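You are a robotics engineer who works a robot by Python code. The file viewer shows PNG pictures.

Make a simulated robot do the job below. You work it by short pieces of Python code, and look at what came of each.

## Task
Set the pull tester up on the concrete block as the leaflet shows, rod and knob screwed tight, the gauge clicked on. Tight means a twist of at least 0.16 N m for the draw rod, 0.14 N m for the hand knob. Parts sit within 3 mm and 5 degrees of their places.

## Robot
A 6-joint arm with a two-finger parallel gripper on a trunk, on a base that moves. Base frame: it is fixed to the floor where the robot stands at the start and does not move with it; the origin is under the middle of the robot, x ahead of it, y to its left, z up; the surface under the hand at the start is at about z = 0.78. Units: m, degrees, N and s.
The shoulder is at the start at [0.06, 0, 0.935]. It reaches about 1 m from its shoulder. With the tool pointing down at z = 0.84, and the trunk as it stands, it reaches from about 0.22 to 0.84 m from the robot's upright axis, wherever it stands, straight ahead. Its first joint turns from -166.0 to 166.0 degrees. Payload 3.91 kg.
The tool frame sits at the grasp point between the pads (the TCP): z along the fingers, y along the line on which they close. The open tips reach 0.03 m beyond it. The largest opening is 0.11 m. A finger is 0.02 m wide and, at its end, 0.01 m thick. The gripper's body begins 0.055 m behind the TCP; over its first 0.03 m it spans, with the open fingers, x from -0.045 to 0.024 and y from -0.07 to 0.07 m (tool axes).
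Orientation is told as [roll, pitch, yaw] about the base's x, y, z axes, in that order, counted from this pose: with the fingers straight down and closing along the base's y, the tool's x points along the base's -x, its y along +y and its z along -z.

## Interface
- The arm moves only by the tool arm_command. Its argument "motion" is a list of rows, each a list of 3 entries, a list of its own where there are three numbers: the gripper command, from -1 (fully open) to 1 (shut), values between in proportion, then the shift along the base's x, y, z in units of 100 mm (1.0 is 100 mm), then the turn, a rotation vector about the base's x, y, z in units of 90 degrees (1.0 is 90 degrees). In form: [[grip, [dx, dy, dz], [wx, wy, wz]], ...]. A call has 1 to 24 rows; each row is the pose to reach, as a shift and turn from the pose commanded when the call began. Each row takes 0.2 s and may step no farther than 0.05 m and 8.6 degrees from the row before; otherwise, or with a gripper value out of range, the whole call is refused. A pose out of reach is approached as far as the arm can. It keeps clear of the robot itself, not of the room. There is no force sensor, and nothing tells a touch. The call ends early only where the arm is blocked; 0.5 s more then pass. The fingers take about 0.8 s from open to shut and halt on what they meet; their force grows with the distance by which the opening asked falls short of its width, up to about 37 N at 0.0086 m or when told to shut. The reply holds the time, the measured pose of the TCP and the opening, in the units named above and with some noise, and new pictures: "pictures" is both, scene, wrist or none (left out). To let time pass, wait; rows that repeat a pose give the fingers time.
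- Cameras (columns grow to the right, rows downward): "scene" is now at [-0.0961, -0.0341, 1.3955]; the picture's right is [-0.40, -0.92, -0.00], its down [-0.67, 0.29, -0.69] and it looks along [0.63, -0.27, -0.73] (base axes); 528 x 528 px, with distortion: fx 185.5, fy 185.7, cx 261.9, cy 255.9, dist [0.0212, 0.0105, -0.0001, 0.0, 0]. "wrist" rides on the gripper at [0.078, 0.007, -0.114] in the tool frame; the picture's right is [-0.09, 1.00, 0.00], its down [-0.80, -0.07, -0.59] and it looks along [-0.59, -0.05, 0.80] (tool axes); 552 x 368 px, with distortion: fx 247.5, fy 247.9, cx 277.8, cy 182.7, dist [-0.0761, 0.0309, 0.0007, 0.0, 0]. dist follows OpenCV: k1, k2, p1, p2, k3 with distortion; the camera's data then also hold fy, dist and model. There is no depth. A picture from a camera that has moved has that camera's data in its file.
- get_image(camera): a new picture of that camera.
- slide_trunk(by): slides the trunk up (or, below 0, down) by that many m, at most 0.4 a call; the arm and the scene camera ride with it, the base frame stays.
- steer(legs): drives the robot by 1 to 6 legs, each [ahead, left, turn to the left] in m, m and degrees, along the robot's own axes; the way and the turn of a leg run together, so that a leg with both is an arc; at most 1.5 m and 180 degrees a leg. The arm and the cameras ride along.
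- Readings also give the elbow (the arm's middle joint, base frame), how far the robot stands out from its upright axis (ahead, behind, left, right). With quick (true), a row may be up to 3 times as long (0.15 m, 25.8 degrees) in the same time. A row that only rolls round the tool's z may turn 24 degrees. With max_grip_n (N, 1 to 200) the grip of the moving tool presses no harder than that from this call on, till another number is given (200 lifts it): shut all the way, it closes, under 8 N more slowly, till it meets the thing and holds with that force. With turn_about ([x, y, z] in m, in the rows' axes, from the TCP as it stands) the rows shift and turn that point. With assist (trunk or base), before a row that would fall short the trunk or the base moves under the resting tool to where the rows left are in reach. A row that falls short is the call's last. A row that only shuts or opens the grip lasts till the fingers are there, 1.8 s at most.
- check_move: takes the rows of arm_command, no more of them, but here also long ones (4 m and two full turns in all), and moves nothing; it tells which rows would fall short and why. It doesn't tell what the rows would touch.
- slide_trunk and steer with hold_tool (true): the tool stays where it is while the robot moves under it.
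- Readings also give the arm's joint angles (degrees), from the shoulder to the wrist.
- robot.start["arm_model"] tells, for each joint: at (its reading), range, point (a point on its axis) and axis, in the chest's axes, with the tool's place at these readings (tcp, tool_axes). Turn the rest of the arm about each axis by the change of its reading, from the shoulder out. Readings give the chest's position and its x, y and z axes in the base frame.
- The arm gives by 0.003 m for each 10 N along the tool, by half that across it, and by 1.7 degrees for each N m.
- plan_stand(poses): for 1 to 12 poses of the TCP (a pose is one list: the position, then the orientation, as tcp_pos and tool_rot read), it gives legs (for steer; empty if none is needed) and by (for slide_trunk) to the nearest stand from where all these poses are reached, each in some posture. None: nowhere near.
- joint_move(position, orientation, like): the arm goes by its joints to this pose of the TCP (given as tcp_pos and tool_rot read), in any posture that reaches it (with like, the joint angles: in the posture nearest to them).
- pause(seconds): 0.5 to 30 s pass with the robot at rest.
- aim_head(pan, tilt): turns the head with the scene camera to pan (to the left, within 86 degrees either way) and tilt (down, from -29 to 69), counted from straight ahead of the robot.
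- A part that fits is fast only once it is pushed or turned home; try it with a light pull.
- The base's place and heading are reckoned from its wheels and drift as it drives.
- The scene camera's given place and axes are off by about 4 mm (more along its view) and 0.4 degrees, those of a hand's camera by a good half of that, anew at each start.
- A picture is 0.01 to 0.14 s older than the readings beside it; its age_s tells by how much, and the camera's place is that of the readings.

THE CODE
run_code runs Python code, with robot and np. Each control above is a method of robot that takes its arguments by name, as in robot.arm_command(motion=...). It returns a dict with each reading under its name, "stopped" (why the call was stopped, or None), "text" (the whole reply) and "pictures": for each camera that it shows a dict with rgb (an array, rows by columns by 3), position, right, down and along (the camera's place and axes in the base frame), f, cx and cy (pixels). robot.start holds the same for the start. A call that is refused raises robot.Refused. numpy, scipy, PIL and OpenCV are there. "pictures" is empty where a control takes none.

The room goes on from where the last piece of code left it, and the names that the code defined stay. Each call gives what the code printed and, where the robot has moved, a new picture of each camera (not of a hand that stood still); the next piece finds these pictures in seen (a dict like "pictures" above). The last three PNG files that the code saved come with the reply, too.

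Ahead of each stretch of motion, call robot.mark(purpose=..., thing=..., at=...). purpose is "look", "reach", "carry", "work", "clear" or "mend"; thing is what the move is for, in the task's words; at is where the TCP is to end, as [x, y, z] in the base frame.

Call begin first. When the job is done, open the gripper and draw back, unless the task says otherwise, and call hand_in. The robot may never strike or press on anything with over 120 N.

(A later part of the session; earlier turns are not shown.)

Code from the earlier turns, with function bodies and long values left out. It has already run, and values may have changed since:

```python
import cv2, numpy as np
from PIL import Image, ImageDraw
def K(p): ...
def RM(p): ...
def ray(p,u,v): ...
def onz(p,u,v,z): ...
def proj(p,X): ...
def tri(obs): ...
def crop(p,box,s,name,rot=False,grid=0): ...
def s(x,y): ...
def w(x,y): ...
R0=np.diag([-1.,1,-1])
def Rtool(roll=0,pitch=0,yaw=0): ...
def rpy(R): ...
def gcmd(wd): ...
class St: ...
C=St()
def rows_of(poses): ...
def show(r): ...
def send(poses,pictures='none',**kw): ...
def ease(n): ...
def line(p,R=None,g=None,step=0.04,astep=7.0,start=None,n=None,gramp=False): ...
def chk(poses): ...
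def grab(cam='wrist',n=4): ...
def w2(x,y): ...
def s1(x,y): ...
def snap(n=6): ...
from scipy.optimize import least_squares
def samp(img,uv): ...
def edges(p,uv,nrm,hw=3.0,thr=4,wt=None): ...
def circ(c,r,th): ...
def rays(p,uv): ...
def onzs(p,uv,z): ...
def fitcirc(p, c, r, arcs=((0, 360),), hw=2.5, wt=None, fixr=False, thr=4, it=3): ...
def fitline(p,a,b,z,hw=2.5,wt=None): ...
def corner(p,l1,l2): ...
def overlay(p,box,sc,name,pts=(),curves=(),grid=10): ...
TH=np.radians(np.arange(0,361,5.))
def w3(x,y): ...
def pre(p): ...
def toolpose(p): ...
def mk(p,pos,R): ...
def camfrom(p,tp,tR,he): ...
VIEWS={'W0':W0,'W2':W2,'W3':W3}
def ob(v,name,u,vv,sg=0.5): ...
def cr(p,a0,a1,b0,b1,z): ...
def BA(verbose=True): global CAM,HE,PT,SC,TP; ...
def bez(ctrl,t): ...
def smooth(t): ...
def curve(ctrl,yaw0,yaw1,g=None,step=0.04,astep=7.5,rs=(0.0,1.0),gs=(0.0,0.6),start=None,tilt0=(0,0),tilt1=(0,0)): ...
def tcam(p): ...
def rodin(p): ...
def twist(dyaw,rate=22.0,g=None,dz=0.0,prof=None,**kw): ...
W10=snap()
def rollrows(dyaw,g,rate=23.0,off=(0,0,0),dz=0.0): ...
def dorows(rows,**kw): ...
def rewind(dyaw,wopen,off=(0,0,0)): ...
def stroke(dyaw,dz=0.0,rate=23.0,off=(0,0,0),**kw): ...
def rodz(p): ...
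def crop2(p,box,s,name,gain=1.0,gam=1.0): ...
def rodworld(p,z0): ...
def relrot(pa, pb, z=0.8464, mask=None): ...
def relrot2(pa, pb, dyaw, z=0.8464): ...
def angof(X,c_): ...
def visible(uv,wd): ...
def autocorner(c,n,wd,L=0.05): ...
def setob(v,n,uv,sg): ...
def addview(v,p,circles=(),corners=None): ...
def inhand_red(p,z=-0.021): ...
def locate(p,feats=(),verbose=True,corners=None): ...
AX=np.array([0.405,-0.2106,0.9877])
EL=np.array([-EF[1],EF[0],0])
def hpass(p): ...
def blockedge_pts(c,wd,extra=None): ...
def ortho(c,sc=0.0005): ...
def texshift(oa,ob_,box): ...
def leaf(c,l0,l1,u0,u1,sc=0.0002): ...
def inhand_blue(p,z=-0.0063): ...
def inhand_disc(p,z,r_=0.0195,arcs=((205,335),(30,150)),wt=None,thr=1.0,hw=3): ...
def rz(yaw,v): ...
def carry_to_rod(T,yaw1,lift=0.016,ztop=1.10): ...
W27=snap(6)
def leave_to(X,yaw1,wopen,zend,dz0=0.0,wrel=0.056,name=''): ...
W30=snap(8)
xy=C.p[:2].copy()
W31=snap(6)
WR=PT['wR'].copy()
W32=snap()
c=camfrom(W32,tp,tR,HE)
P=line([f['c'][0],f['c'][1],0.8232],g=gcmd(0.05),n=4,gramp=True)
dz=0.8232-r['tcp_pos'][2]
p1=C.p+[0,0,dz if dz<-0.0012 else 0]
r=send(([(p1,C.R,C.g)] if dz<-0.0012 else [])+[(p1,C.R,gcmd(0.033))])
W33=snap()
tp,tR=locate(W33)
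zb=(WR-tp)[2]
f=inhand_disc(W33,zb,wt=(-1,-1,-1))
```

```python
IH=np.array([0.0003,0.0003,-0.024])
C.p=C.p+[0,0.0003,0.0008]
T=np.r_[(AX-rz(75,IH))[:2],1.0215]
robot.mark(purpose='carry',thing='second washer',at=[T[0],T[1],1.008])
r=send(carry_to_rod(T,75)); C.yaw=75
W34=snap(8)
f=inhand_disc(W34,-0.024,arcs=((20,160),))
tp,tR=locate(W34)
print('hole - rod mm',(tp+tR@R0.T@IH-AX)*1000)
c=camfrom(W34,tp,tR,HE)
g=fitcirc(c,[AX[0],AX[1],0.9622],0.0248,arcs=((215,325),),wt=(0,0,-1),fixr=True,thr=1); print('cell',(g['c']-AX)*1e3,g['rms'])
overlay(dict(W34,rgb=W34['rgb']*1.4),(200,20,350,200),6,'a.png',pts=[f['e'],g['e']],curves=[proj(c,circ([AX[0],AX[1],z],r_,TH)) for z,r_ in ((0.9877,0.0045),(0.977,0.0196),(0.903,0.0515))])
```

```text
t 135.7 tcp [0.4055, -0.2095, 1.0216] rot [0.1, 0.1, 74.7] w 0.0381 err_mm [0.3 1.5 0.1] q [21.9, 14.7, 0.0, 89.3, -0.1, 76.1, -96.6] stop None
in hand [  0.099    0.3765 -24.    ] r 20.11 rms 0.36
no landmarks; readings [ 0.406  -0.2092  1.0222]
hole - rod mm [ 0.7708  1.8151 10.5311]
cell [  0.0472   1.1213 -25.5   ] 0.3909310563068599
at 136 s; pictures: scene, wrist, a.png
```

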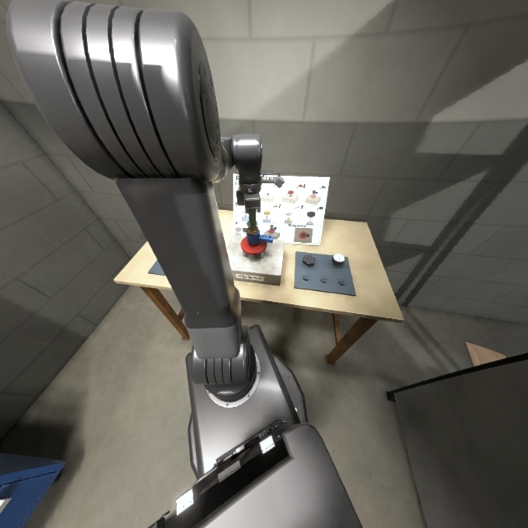

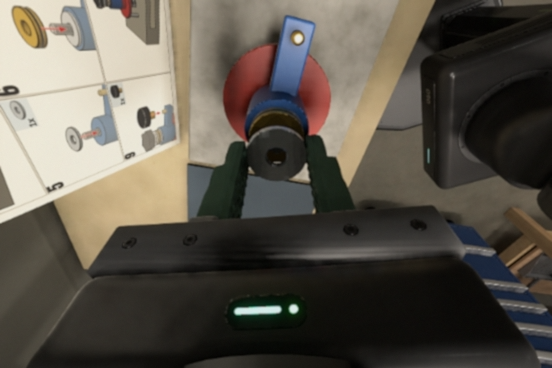

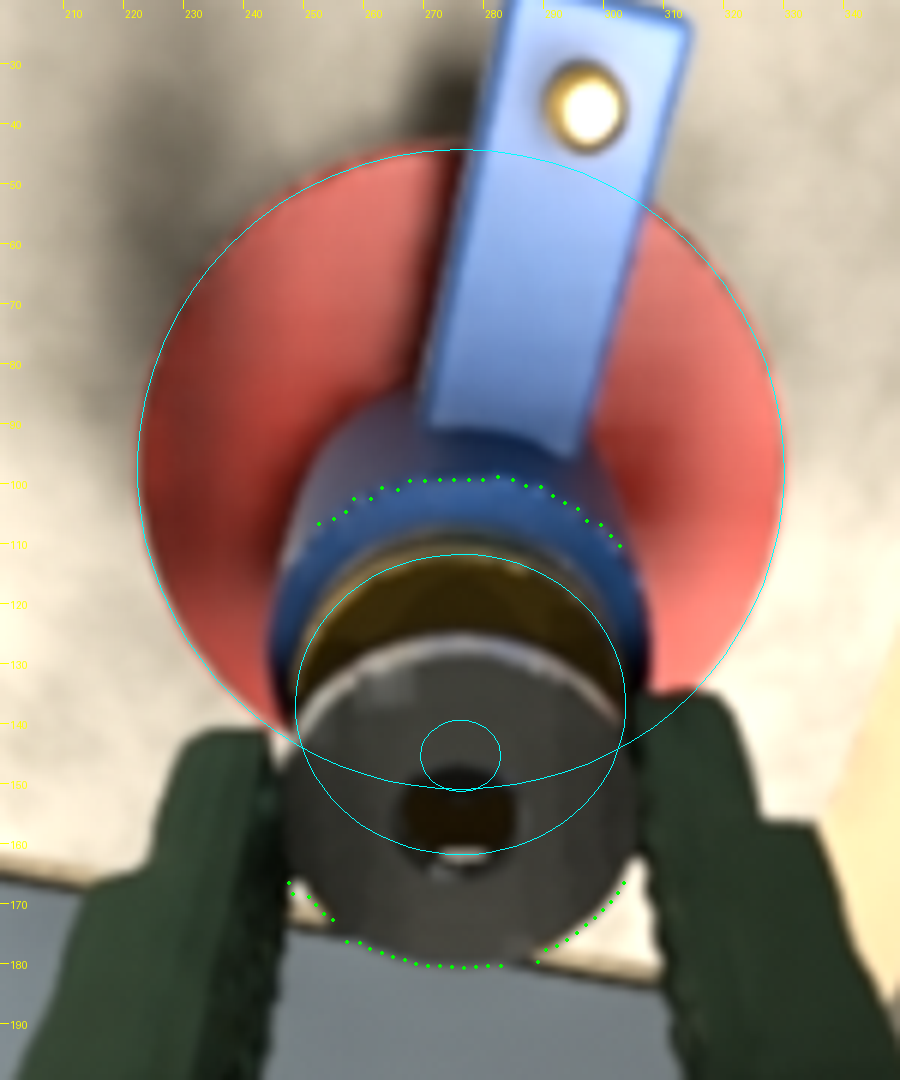

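```python
xy=C.p[:2]+[-0.0006,-0.0012]
r=send([(np.r_[xy,z],C.R,C.g) for z in (1.0195,1.016,1.012,1.009,1.007,1.007)])
W35=snap(6); tp,tR=locate(W35); f=inhand_disc(W35,-0.024,arcs=((10,60),(120,170)))
crop2(W35,(220,90,330,200),8,'a.png',gain=2)
```

```text
t 137.0 tcp [0.4054, -0.2101, 1.0079] rot [0.1, 0.2, 74.7] w 0.0381 err_mm [0.8 2.1 0.9] q [22.0, 15.6, 0.0, 90.7, -0.1, 73.8, -96.7] stop None
no landmarks; readings [ 0.406  -0.2105  1.0083]
in hand [  0.5652   0.4657 -24.    ] r 19.74 rms 0.29
at 137 s; pictures: scene, wrist, a.png
```

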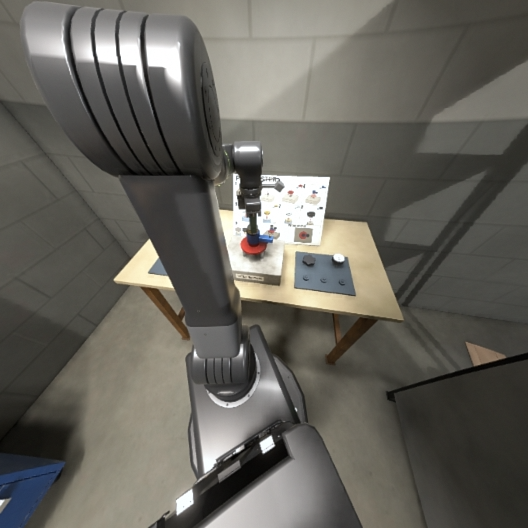

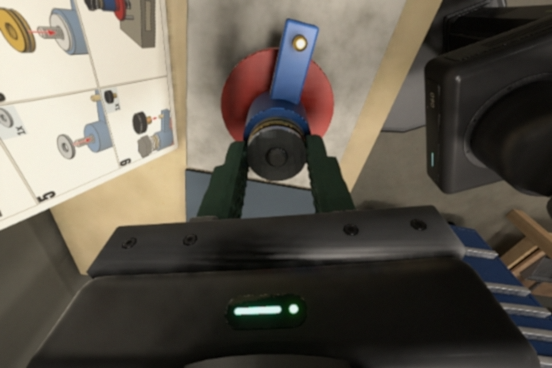

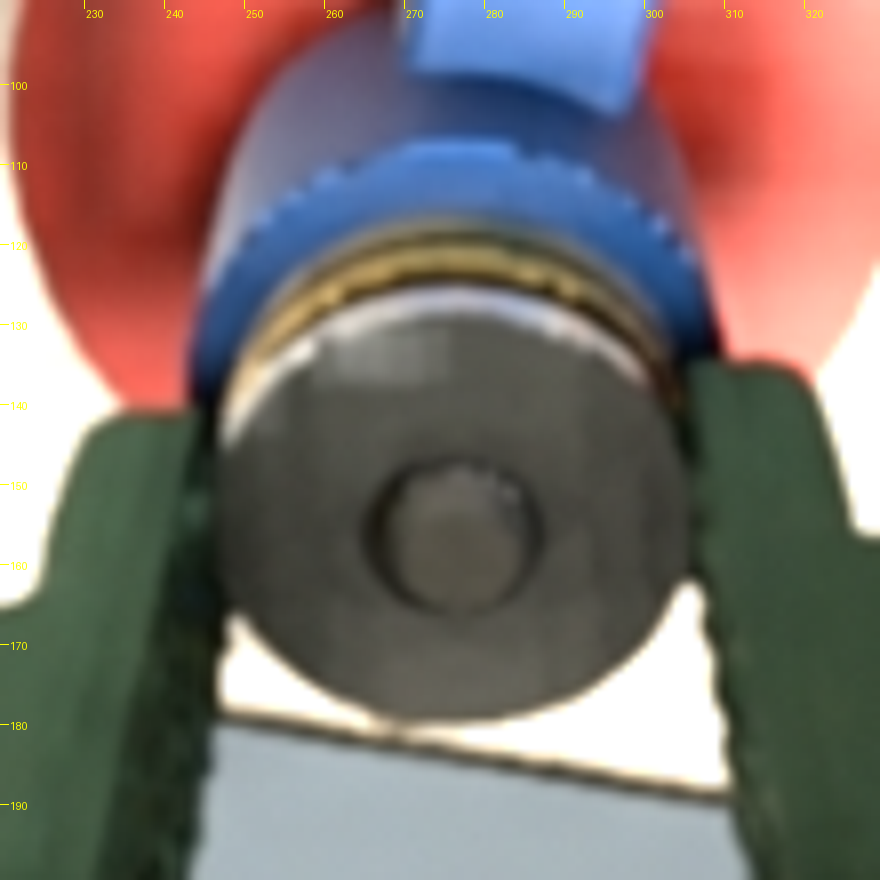

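```python
def orth(c,ctr,half=0.04,sc=0.0002,gain=1.0):
    a_,b_=np.meshgrid(np.arange(-half,half,sc),np.arange(half,-half,-sc))
    X=np.c_[ctr[0]+a_.ravel(),ctr[1]+b_.ravel(),np.full(a_.size,ctr[2])]; U=proj(c,X).reshape(*a_.shape,2).astype(np.float32)
    return np.clip(cv2.remap(np.asarray(c['rgb'],np.float32),U[...,0],U[...,1],cv2.INTER_CUBIC)*gain,0,255).astype(np.uint8)
KN=PT['knob'].copy()
cs=[CAM['W2'],CAM['W10'],camfrom(W27,*locate(W27,verbose=False),HE),CAM['W22']]
ims=[orth(c,KN,gain=1.8) for c in cs]
for im in ims:
    cv2.circle(im,(200,200),130,(0,255,255),1); cv2.circle(im,(200,200),110,(0,255,255),1); cv2.circle(im,(200,200),2,(0,255,255),1)
Image.fromarray(np.hstack(ims)).save('a.png')
crop2(W10,(400,90,552,200),9,'b.png',gain=2)
```

```text
at 137 s; pictures: a.png, b.png
```

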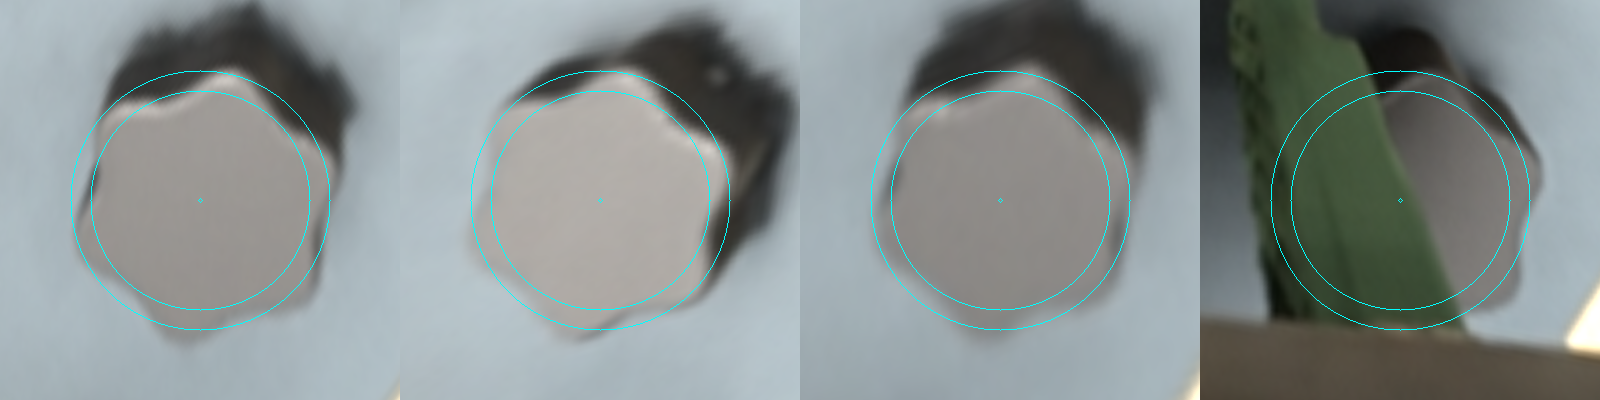

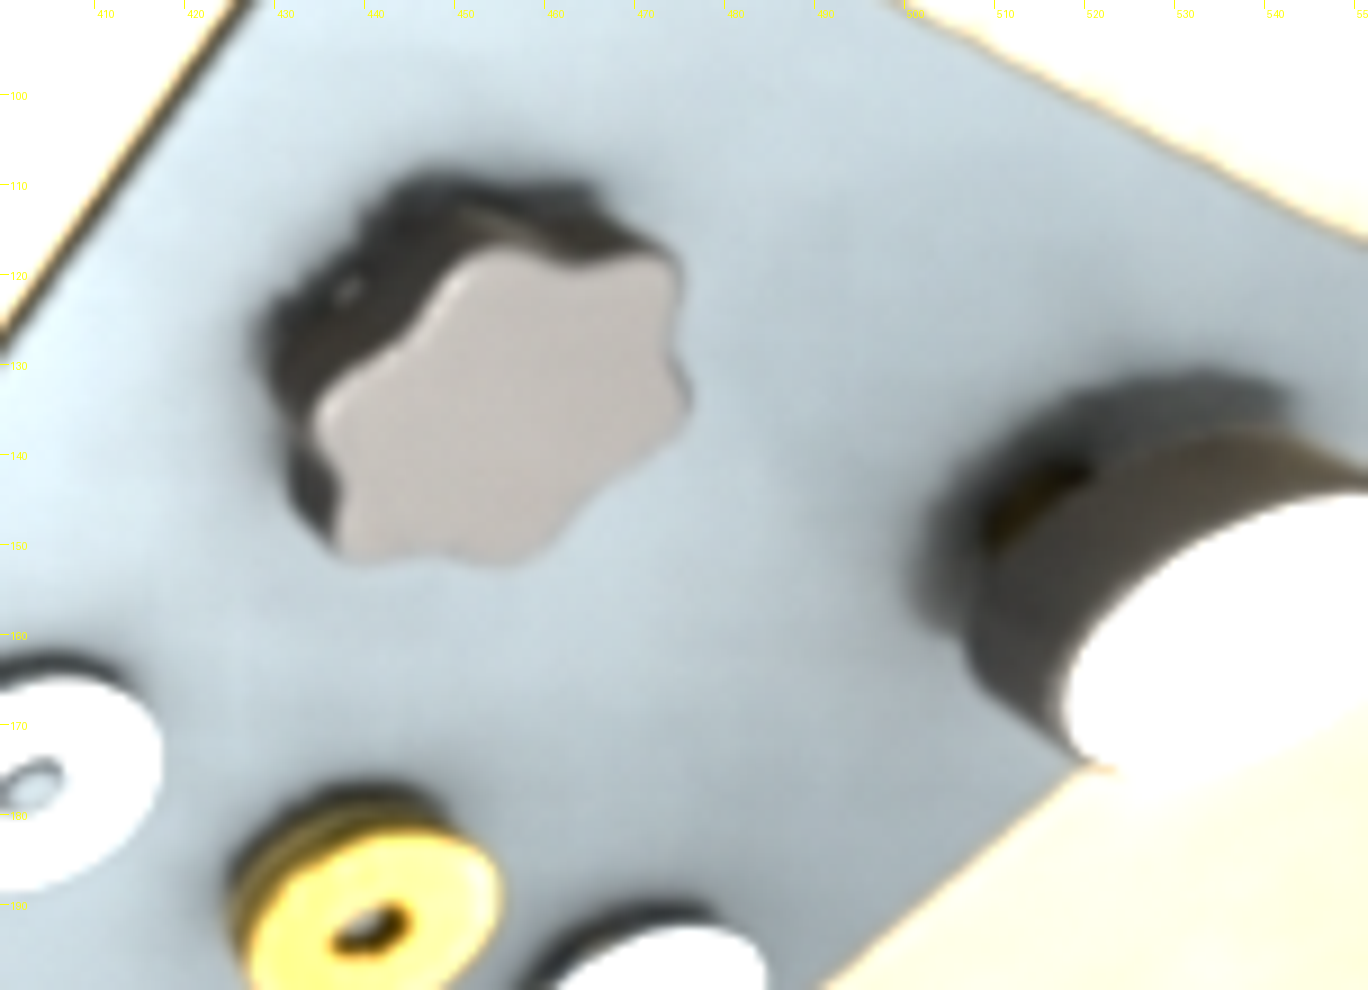

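```python
robot.mark(purpose='clear',thing='second washer',at=[0.405,-0.211,1.03])
KN=np.array([0.3098,-0.4243,0.8103])
r=leave_to(KN,78,0.072,0.865,dz0=0.0,name='hand knob')
W36=snap(8); tp,tR=locate(W36)
c=camfrom(W36,tp,tR,HE); im=orth(c,KN,gain=2.2,sc=0.0001)
cv2.circle(im,(400,400),275,(0,255,255),1); cv2.circle(im,(400,400),230,(0,255,255),1)
Image.fromarray(im).save('a.png')
S36=grab('scene',6); crop(S36,(215,190,295,290),9,'b.png')
```

```text
t 138.3 tcp [0.4056, -0.2093, 1.0076] rot [-0.1, 0.1, 75.0] w 0.056 err_mm [1.  2.9 0.6] q [22.1, 15.5, 0.0, 90.9, -0.1, 73.5, -97.1] stop None
t 141.5 tcp [0.3093, -0.4245, 0.8647] rot [-0.3, 0.0, 78.1] w 0.0714 err_mm [-0.5 -0.2 -0.3] q [51.9, 36.2, 0.0, 87.3, 0.2, 56.2, -130.1] stop None
no landmarks; readings [ 0.3097 -0.4244  0.8641]
at 141 s; pictures: scene, wrist, a.png, b.png
```

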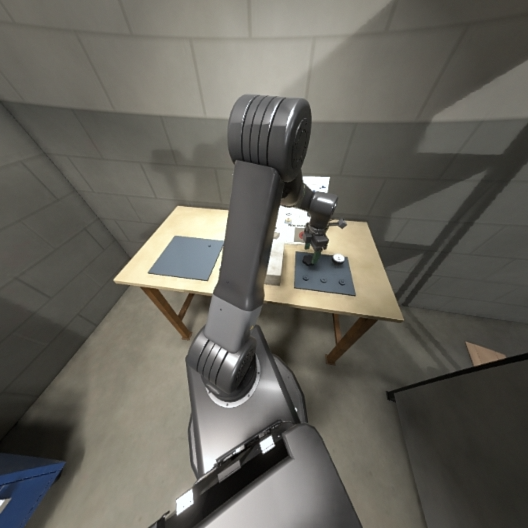

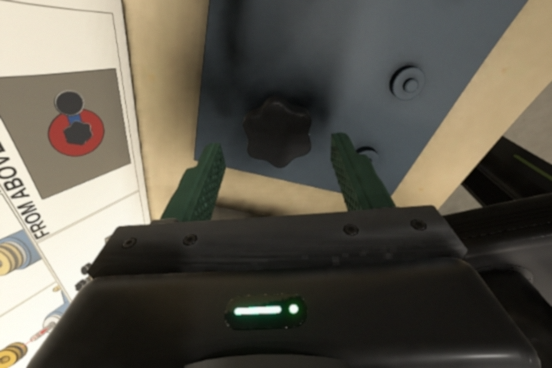

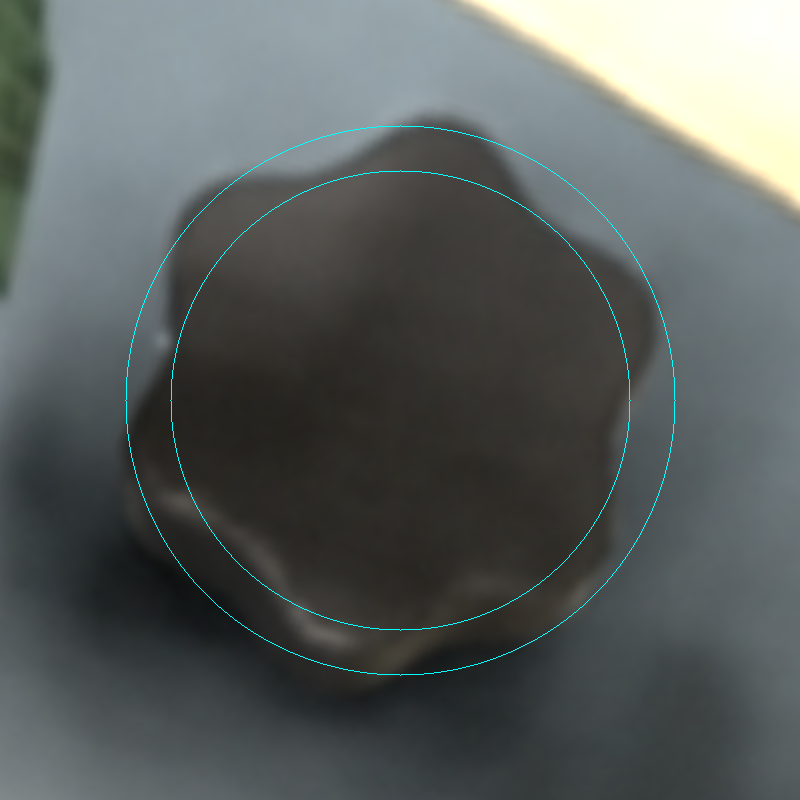

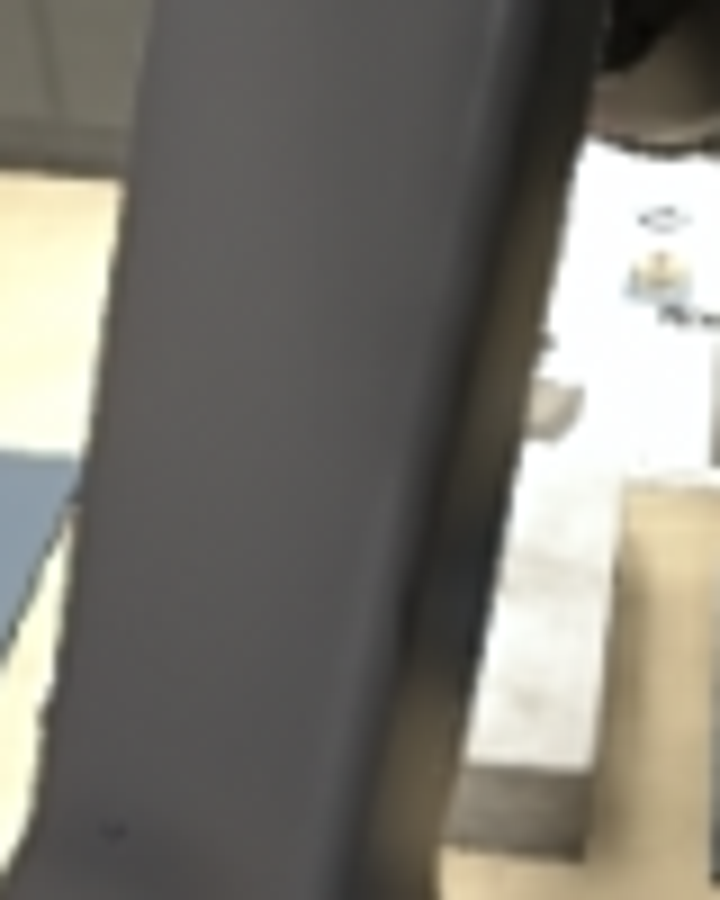

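```python
def star(c,th0,th,r0=0.0251,a=0.0023):
    r_=r0+a*np.cos(6*(th-th0)); return np.c_[c[0]+r_*np.cos(th),c[1]+r_*np.sin(th),np.full(len(th),c[2])]
def fitstar(p,c,th0,arcs=((0,360),),wt=None,hw=2.5,thr=0.5,free=True,r0=0.0251,a=0.0023):
    x=np.array([c[0],c[1],np.radians(th0),r0,a])
    for k in range(4):
        cc=[x[0],x[1],c[2]]; th=np.radians(np.arange(0,360,3.)); uv=proj(p,star(cc,x[2],th,x[3],x[4])); uc=proj(p,cc)[0]
        tg=proj(p,star(cc,x[2],th+1e-3,x[3],x[4]))-uv; n=np.c_[tg[:,1],-tg[:,0]]; n/=np.linalg.norm(n,axis=1)[:,None]; n*=np.sign(((uv-uc)*n).sum(1))[:,None]
        an=np.degrees(np.arctan2(*(uv-uc).T[::-1])); m=np.zeros(len(th),bool)
        for a0,a1 in arcs: m|=((an-a0)%360)<=(a1-a0)
        e,ok=edges(p,uv[m],n[m],hw if k==0 else 1.5,thr,wt); e=e[ok]; X=onzs(p,e,c[2])
        def f(y):
            dx,dy=X[:,0]-y[0],X[:,1]-y[1]
            return np.r_[(np.hypot(dx,dy)-y[3]-y[4]*np.cos(6*(np.arctan2(dy,dx)-y[2])))*1000,(y[3]-r0)*(1e2 if free else 1e5),(y[4]-a)*(1e2 if free else 1e5)]
        o=least_squares(f,x,loss='soft_l1',f_scale=0.2,x_scale=[1e-3,1e-3,0.1,1e-3,1e-3]); x=o.x
    cc=np.array([x[0],x[1],c[2]])
    return dict(c=cc,th=np.degrees(x[2]),r=x[3],a=x[4],e=e,uv=proj(p,cc)[0],rms=np.sqrt(np.mean(o.fun**2)))
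VIEWS['W36']=W36; CAM['W36']=c
for v,kw in (('W2',{}),('W10',{}),('W36',dict(arcs=((-10,190),),wt=(0,1,1)))):
    f=fitstar(CAM[v],[0.309,-0.4232,0.8103],18.5,**kw); print(v,f['c'],round(f['th'],1),round(f['r']*1e3,2),round(f['a']*1e3,2),round(f['rms'],2),f['uv']); setob(v,'knob',f['uv'],0.3)
for n in ('mC','mB'):
    print(n,proj(c,PT[n]))
overlay(dict(W36,rgb=W36['rgb']*2),(180,80,420,215),6,'a.png',pts=[f['e']],curves=[proj(c,star(f['c'],np.radians(f['th']),TH,f['r'],f['a']))])
```

```text
W2 [ 0.3105 -0.425   0.8103] 17.9 25.24 2.47 0.49 [91.2521 68.5725]
W10 [ 0.3087 -0.4246  0.8103] 17.7 25.16 2.41 0.46 [455.6788 135.8685]
W36 [ 0.309  -0.4229  0.8103] 17.7 25.22 2.37 0.16 [277.6522 136.835 ]
mC [[191.2028 160.7547]]
mB [[384.9699 204.184 ]]
at 141 s; pictures: a.png
```

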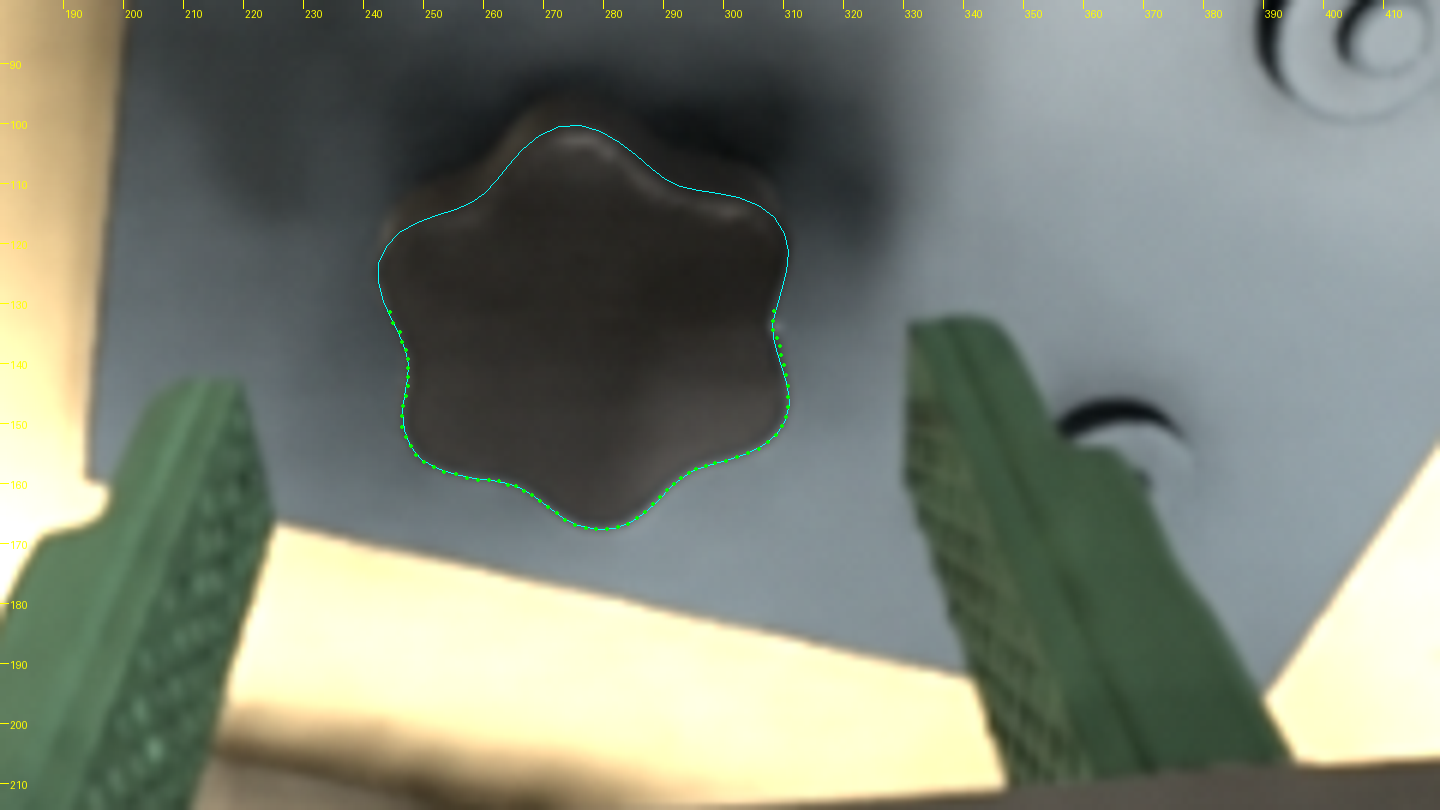

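```python
C.p=tp.copy(); C.R=Rtool(-0.2,0,78.1)
KN=np.array([0.3089,-0.4233,0.8113])
P=line([KN[0],KN[1],0.8265],Rtool(0,0,77.7),g=gcmd(0.06),n=4,gramp=True)
r=send(P+[P[-1],(P[-1][0],P[-1][1],1.0)],max_grip_n=10); C.yaw=77.7
W37=snap(8); tp,tR=locate(W37); zk=(KN-tp)[2]; print(zk)
def inhand_knob(p,z,th0=0.0,**kw):
    f=fitstar(tcam(p),[0,0,z],th0,r0=0.0252,a=0.0024,**kw); print('knob in hand',f['c']*1e3,'lobe',round(f['th'],1),'r',round(f['r']*1e3,2),'rms',round(f['rms'],2)); return f
f=inhand_knob(W37,zk,arcs=((25,155),),wt=(0,1,1),free=False,hw=3.5,thr=0.2)
overlay(dict(W37,rgb=W37['rgb']*2.5),(200,90,350,215),7,'a.png',pts=[f['e']],curves=[proj(tcam(W37),star(f['c'],np.radians(f['th']),TH,f['r'],f['a']))])
```

```text
t 143.6 tcp [0.31, -0.422, 0.8284] rot [0.2, -0.2, 77.5] w 0.0503 err_mm [1.1 1.3 1.9] q [51.8, 39.6, 0.0, 89.1, -0.1, 51.4, -129.2] stop None
no landmarks; readings [ 0.3094 -0.4218  0.8273]
-0.016044538998150504
knob in hand [ -0.606    0.2562 -16.0445] lobe -0.1 r 25.2 rms 0.08
at 144 s; pictures: scene, wrist, a.png
```

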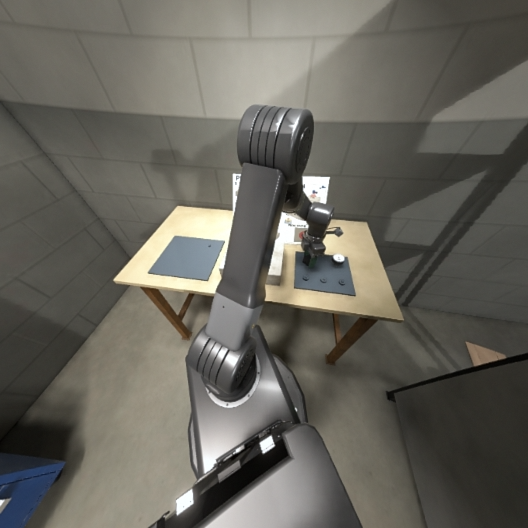

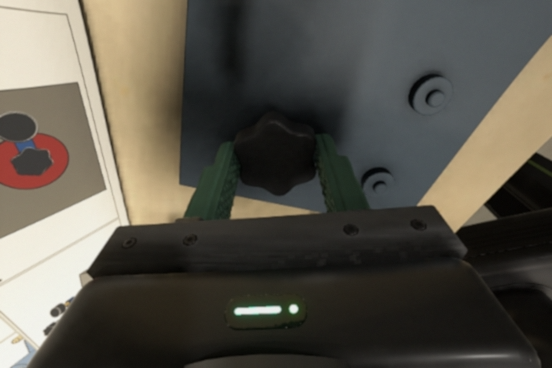

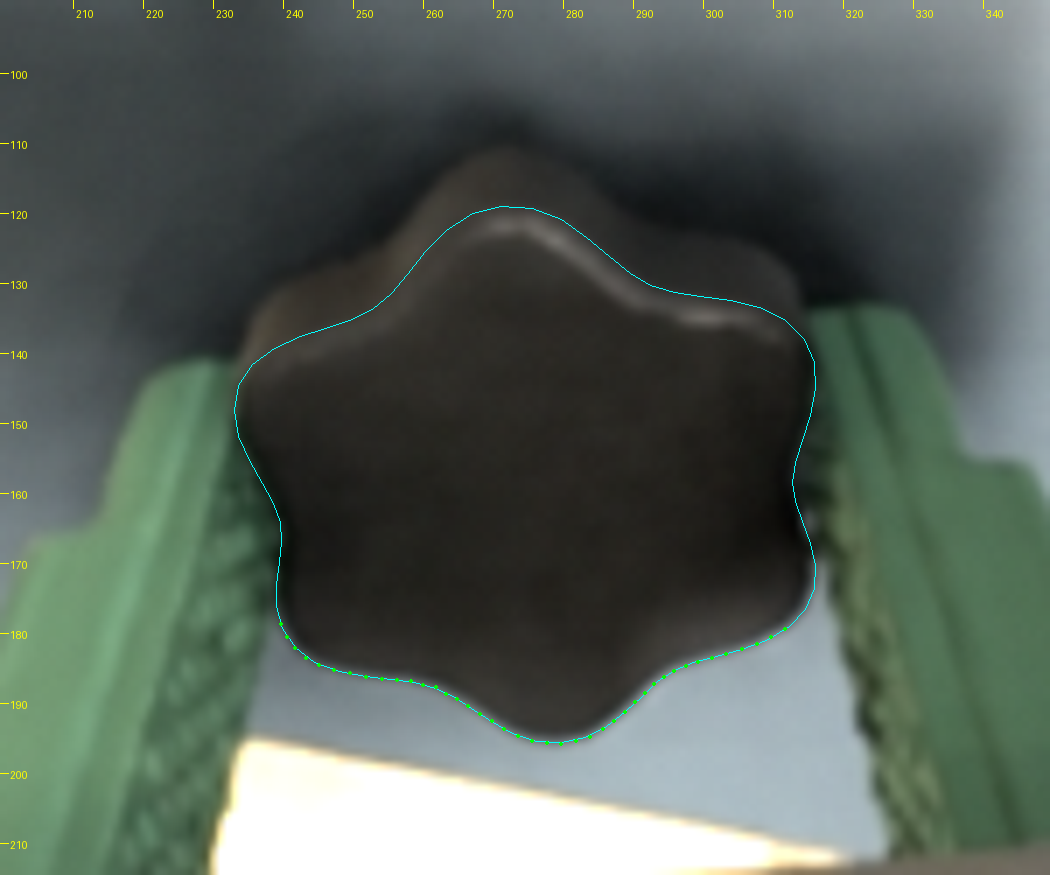

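```python
IH=np.array([-0.0006,0.0003,-0.016])
C.p=C.p+[0.0004,0.0010,0.001]
T=np.r_[(AX-rz(142,IH))[:2],1.035]
robot.mark(purpose='carry',thing='hand knob',at=[T[0],T[1],1.025])
r=send(carry_to_rod(T,142,ztop=1.11)); C.yaw=142
W38=snap(8)
f=inhand_knob(W38,-0.016,arcs=((25,155),),wt=(0,1,1),free=False)
tp,tR=locate(W38)
print('bore - rod mm',(tp+tR@R0.T@np.r_[f['c'][:2],-0.041]-AX)*1000)
c=camfrom(W38,tp,tR,HE)
g=fitcirc(c,[AX[0],AX[1],0.9622],0.0248,arcs=((215,325),),wt=(0,0,-1),fixr=True,thr=1); print('cell',(g['c']-AX)*1e3,g['rms'])
overlay(dict(W38,rgb=W38['rgb']*1.4),(190,30,380,210),6,'a.png',pts=[f['e'],g['e']],curves=[proj(c,circ([AX[0],AX[1],z],r_,TH)) for z,r_ in ((0.981,0.0196),(0.903,0.0515))])
```

```text
t 147.5 tcp [0.404, -0.2101, 1.0364] rot [0.2, -0.1, 141.8] w 0.0499 err_mm [-0.7 -0.1  1.4] q [21.9, 14.0, 0.0, 87.9, -0.2, 78.2, -163.7] stop None
knob in hand [  0.0652   0.4757 -16.    ] lobe -3.8 r 25.2 rms 0.29
seen ['mB', 'LFR', 'LFL', 'LBR', 'bBL'] res [-0.3 -0.   0.4 -0.1  0.1  0.   0.1  0.2 -0.2 -0.3] 
 pose [ 0.4048 -0.2098  1.0355] [  0.2313  -0.1553 141.9145] readings [ 0.4046 -0.2098  1.0358] [  0.2303  -0.172  141.8021]
bore - rod mm [-0.6977  0.4219  6.774 ]
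cell [ -3.7157  -4.1465 -25.5   ] 0.5587490838092889
at 148 s; pictures: scene, wrist, a.png
```

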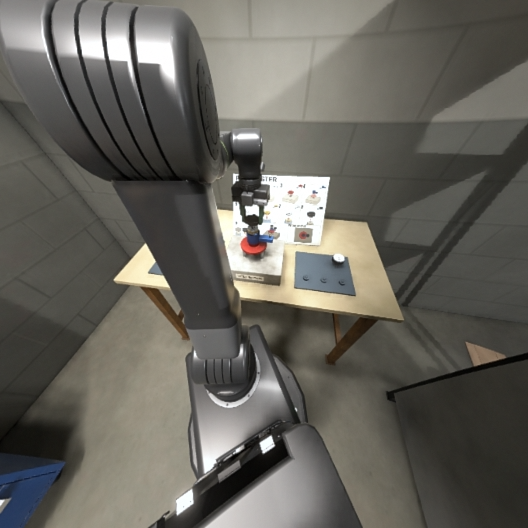

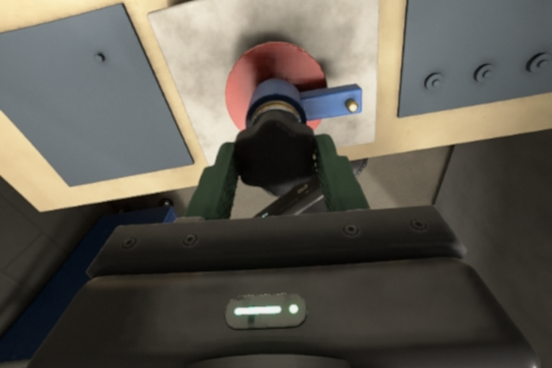

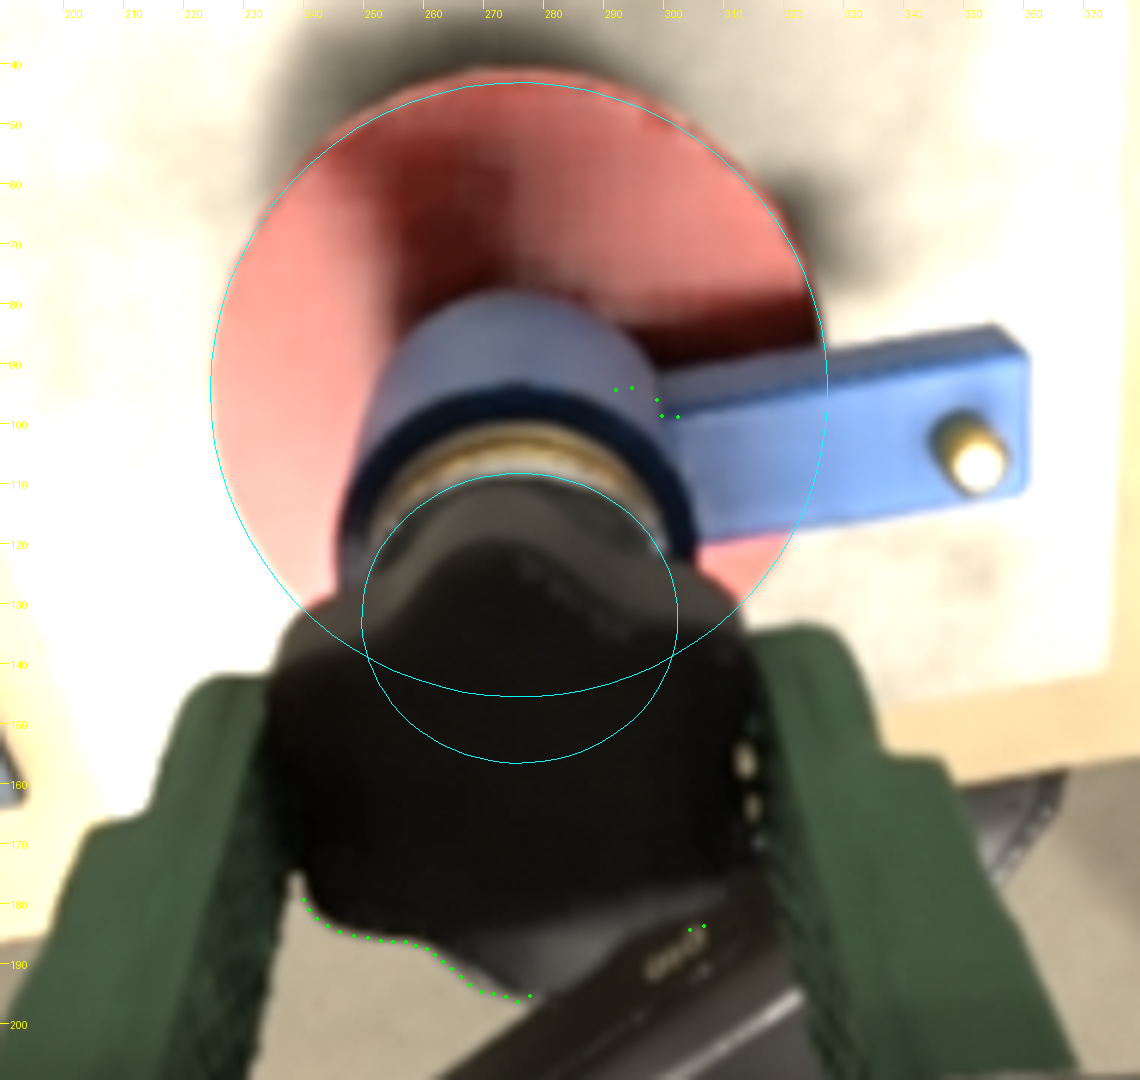

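```python
def nipple(c,X0):
    f=fitcirc(c,X0,0.0036,wt=(-1,-1,0),thr=5,hw=3); return f
NV=[]
for p in (W30,W31,W34,W35,W38):
    c=camfrom(p,*locate(p,verbose=False),HE)
    X0=np.r_[AX[:2]-0.0645*EL[:2],0.953]; f=nipple(c,X0); print(f['c'],f['r'],f['rms'],proj(c,X0),f['uv']); NV.append((c,*f['uv']))
NIP,res_=tri(NV); print(NIP,res_,angof(NIP,AX))
xy=C.p[:2].copy()
r=send([(np.r_[xy,z],C.R,C.g) for z in (1.031,1.027,1.024,1.022,1.022)])
W39=snap(8); tp,tR=locate(W39)
crop2(W39,(200,70,370,210),6,'a.png',gain=2)
```

```text
[ 0.3705 -0.2636  0.953 ] 0.0026143678545940763 0.08320681122999726 [[203.7012  73.3538]] [205.6359  73.6947]
[ 0.3704 -0.2637  0.953 ] 0.002627401660312023 0.09415723561505773 [[194.6035  83.4055]] [196.7072  83.583 ]
no landmarks; readings [ 0.406  -0.2092  1.0222]
[ 0.37   -0.2629  0.953 ] 0.0026953393666680524 0.07008769090168969 [[296.586   34.9308]] [298.0209  38.0638]
no landmarks; readings [ 0.406  -0.2105  1.0083]
[ 0.3701 -0.2627  0.953 ] 0.0027417009124991016 0.061278223267569265 [[298.626   39.6047]] [300.2136  43.3665]
[ 0.3697 -0.2637  0.953 ] 0.002835605592934738 0.1025477270591621 [[353.6077 105.7019]] [352.6825 107.2793]
[ 0.3701 -0.2633  0.9543] [array([ 0.1, -0.1]), array([0.1, 0.2]), array([-0.2, -0.2]), array([-0.2, -0.7]), array([-0.3,  0.5])] (np.float64(-123.5), np.float64(0.0631))
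t 148.6 tcp [0.4044, -0.2106, 1.029] rot [0.2, 0.2, 141.8] w 0.0502 err_mm [-0.3 -0.6  7. ] q [21.9, 14.3, 0.0, 88.8, -0.2, 76.8, -163.7] stop None
seen ['mB', 'LFR', 'LFL', 'LBR', 'bBL'] res [-0.1  0.1  0.4  0.1 -0.   0.1 -0.1  0.1 -0.  -0.1] 
 pose [ 0.4047 -0.2098  1.0288] [  0.1707   0.1119 141.9125] readings [ 0.4048 -0.2101  1.0286] [  0.2192   0.1549 141.8329]
at 149 s; pictures: scene, wrist, a.png
```

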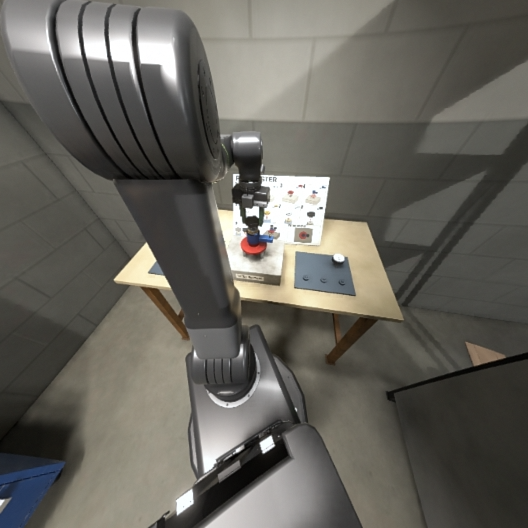

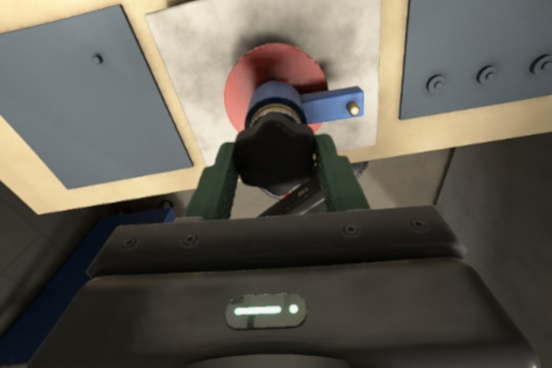

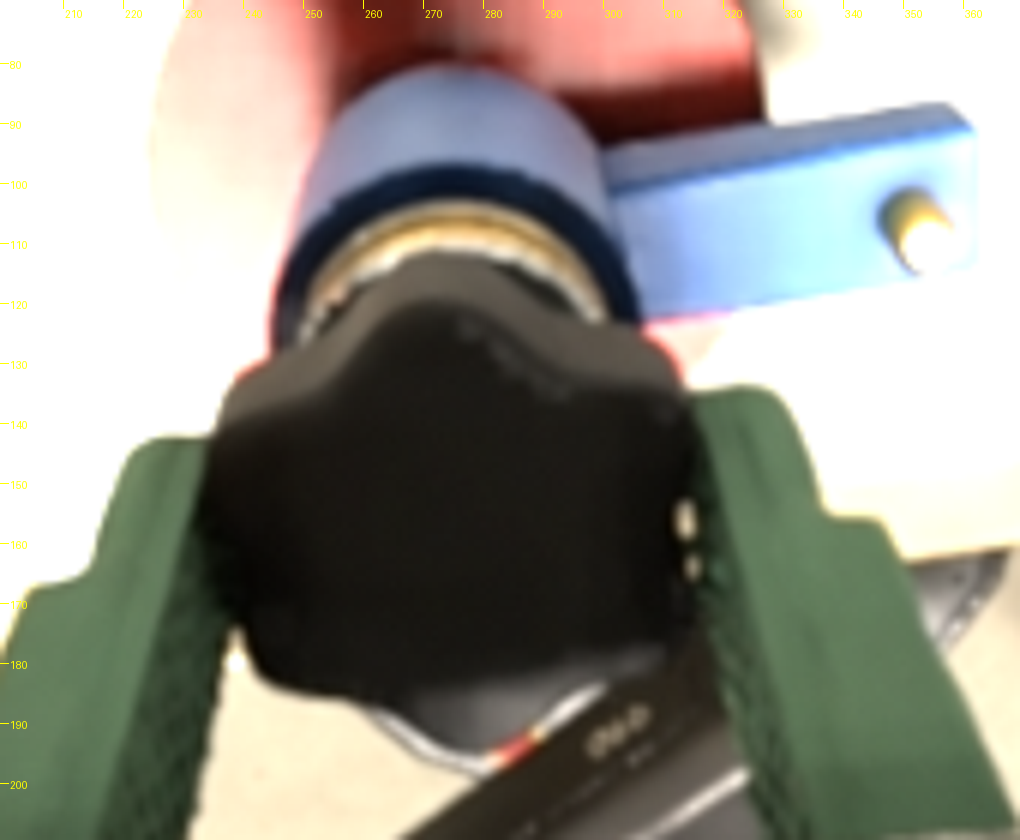

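```python
robot.mark(purpose='work',thing='hand knob',at=[0.4047,-0.21,1.025])
o=(0,0,0.002)
r=dorows([[1.0,[0,0,0.02],[0,0,0]]]+rollrows(-300,1.0,rate=20,off=o)+[[1.0,[0,0,0.02],[0,0,-300/90]]])
W40=snap(8); tp,tR=locate(W40)
f=inhand_knob(W40,-0.016,arcs=((25,155),),wt=(0,1,1),free=False)
crop2(W40,(200,70,370,210),6,'a.png',gain=2)
```

```text
t 152.4 tcp [0.4042, -0.2114, 1.0272] rot [-0.1, 0.0, -157.9] w 0.0499 err_mm [-0.5 -1.4  3.2] q [22.1, 14.5, 0.0, 88.7, 0.0, 76.9, 135.7] stop None
   yaw lag 0.1
seen ['mC', 'LFR', 'bFL', 'bBR'] res [ 0.2 -0.  -0.   0.5 -0.2 -0.2  0.2  0. ] 
 pose [ 0.4045 -0.2107  1.0276] [  -0.0461   -0.0832 -157.2431] readings [ 0.4044 -0.2105  1.0268] [  -0.0823   -0.0629 -157.8498]
knob in hand [ -0.2946   0.2896 -16.    ] lobe -0.4 r 25.2 rms 0.28
at 152 s; pictures: scene, wrist, a.png
```

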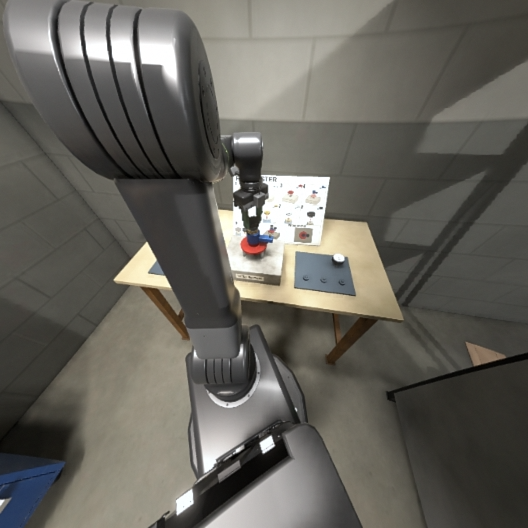

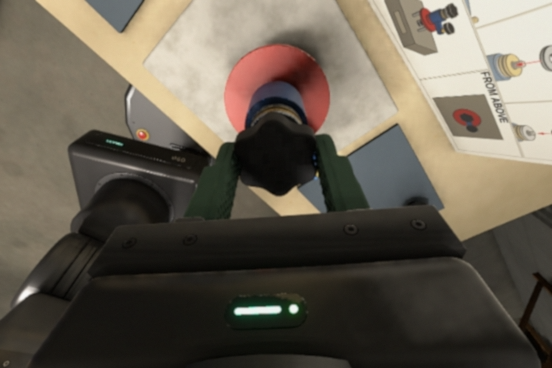

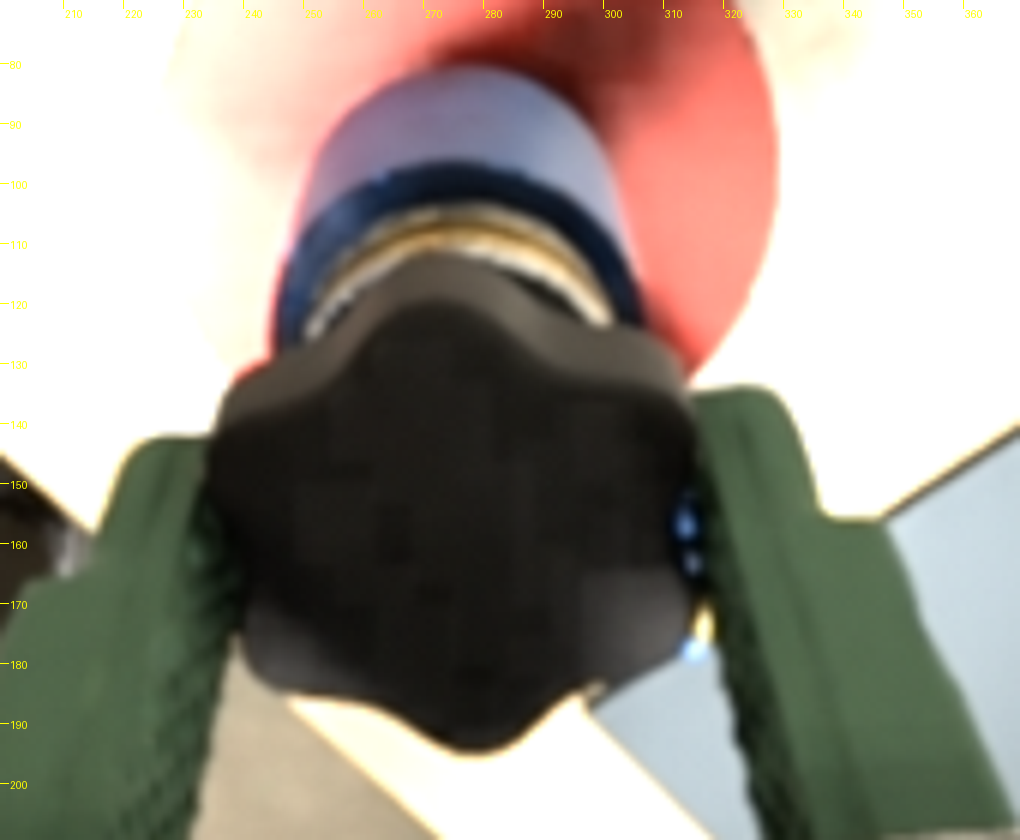

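```python
r=dorows([[1.0,[0,0,z*10],[0,0,0]] for z in (0.004,0.0065,0.0065)])
if r['tcp_pos'][2]<1.0285:
    r=rewind(300,0.064,off=(0,0,-0.0042))
    W41=snap(8); tp,tR=locate(W41)
    f=inhand_knob(W41,-0.016,arcs=((90,200),),wt=(1,1,1),free=False)
    crop2(W41,(200,70,370,210),6,'a.png',gain=2)
```

```text
t 153.0 tcp [0.4043, -0.2114, 1.0273] rot [-0.2, 0.0, -157.9] w 0.0499 err_mm [-0.4 -1.4 -3.2] q [22.1, 14.4, 0.0, 88.7, 0.0, 77.1, 135.8] stop None
   yaw lag 0.1
t 157.0 tcp [0.4049, -0.2102, 1.0282] rot [0.1, 0.1, 142.0] w 0.064 err_mm [ 0.2 -0.2  1.9] q [22.0, 14.5, 0.0, 88.7, -0.1, 76.8, -163.9] stop None
   yaw lag 0.0
seen ['mB', 'LFL', 'bBL'] res [-0.3  0.2  0.1 -0.1 -0.2 -0.1] 
 pose [ 0.4057 -0.2104  1.0279] [  0.127   -0.0005 141.4132] readings [ 0.4046 -0.211   1.0279] [  0.1743  -0.0295 141.9756]
knob in hand [  1.2482   0.6318 -16.    ] lobe -1.3 r 25.2 rms 0.29
at 157 s; pictures: scene, wrist, a.png
```

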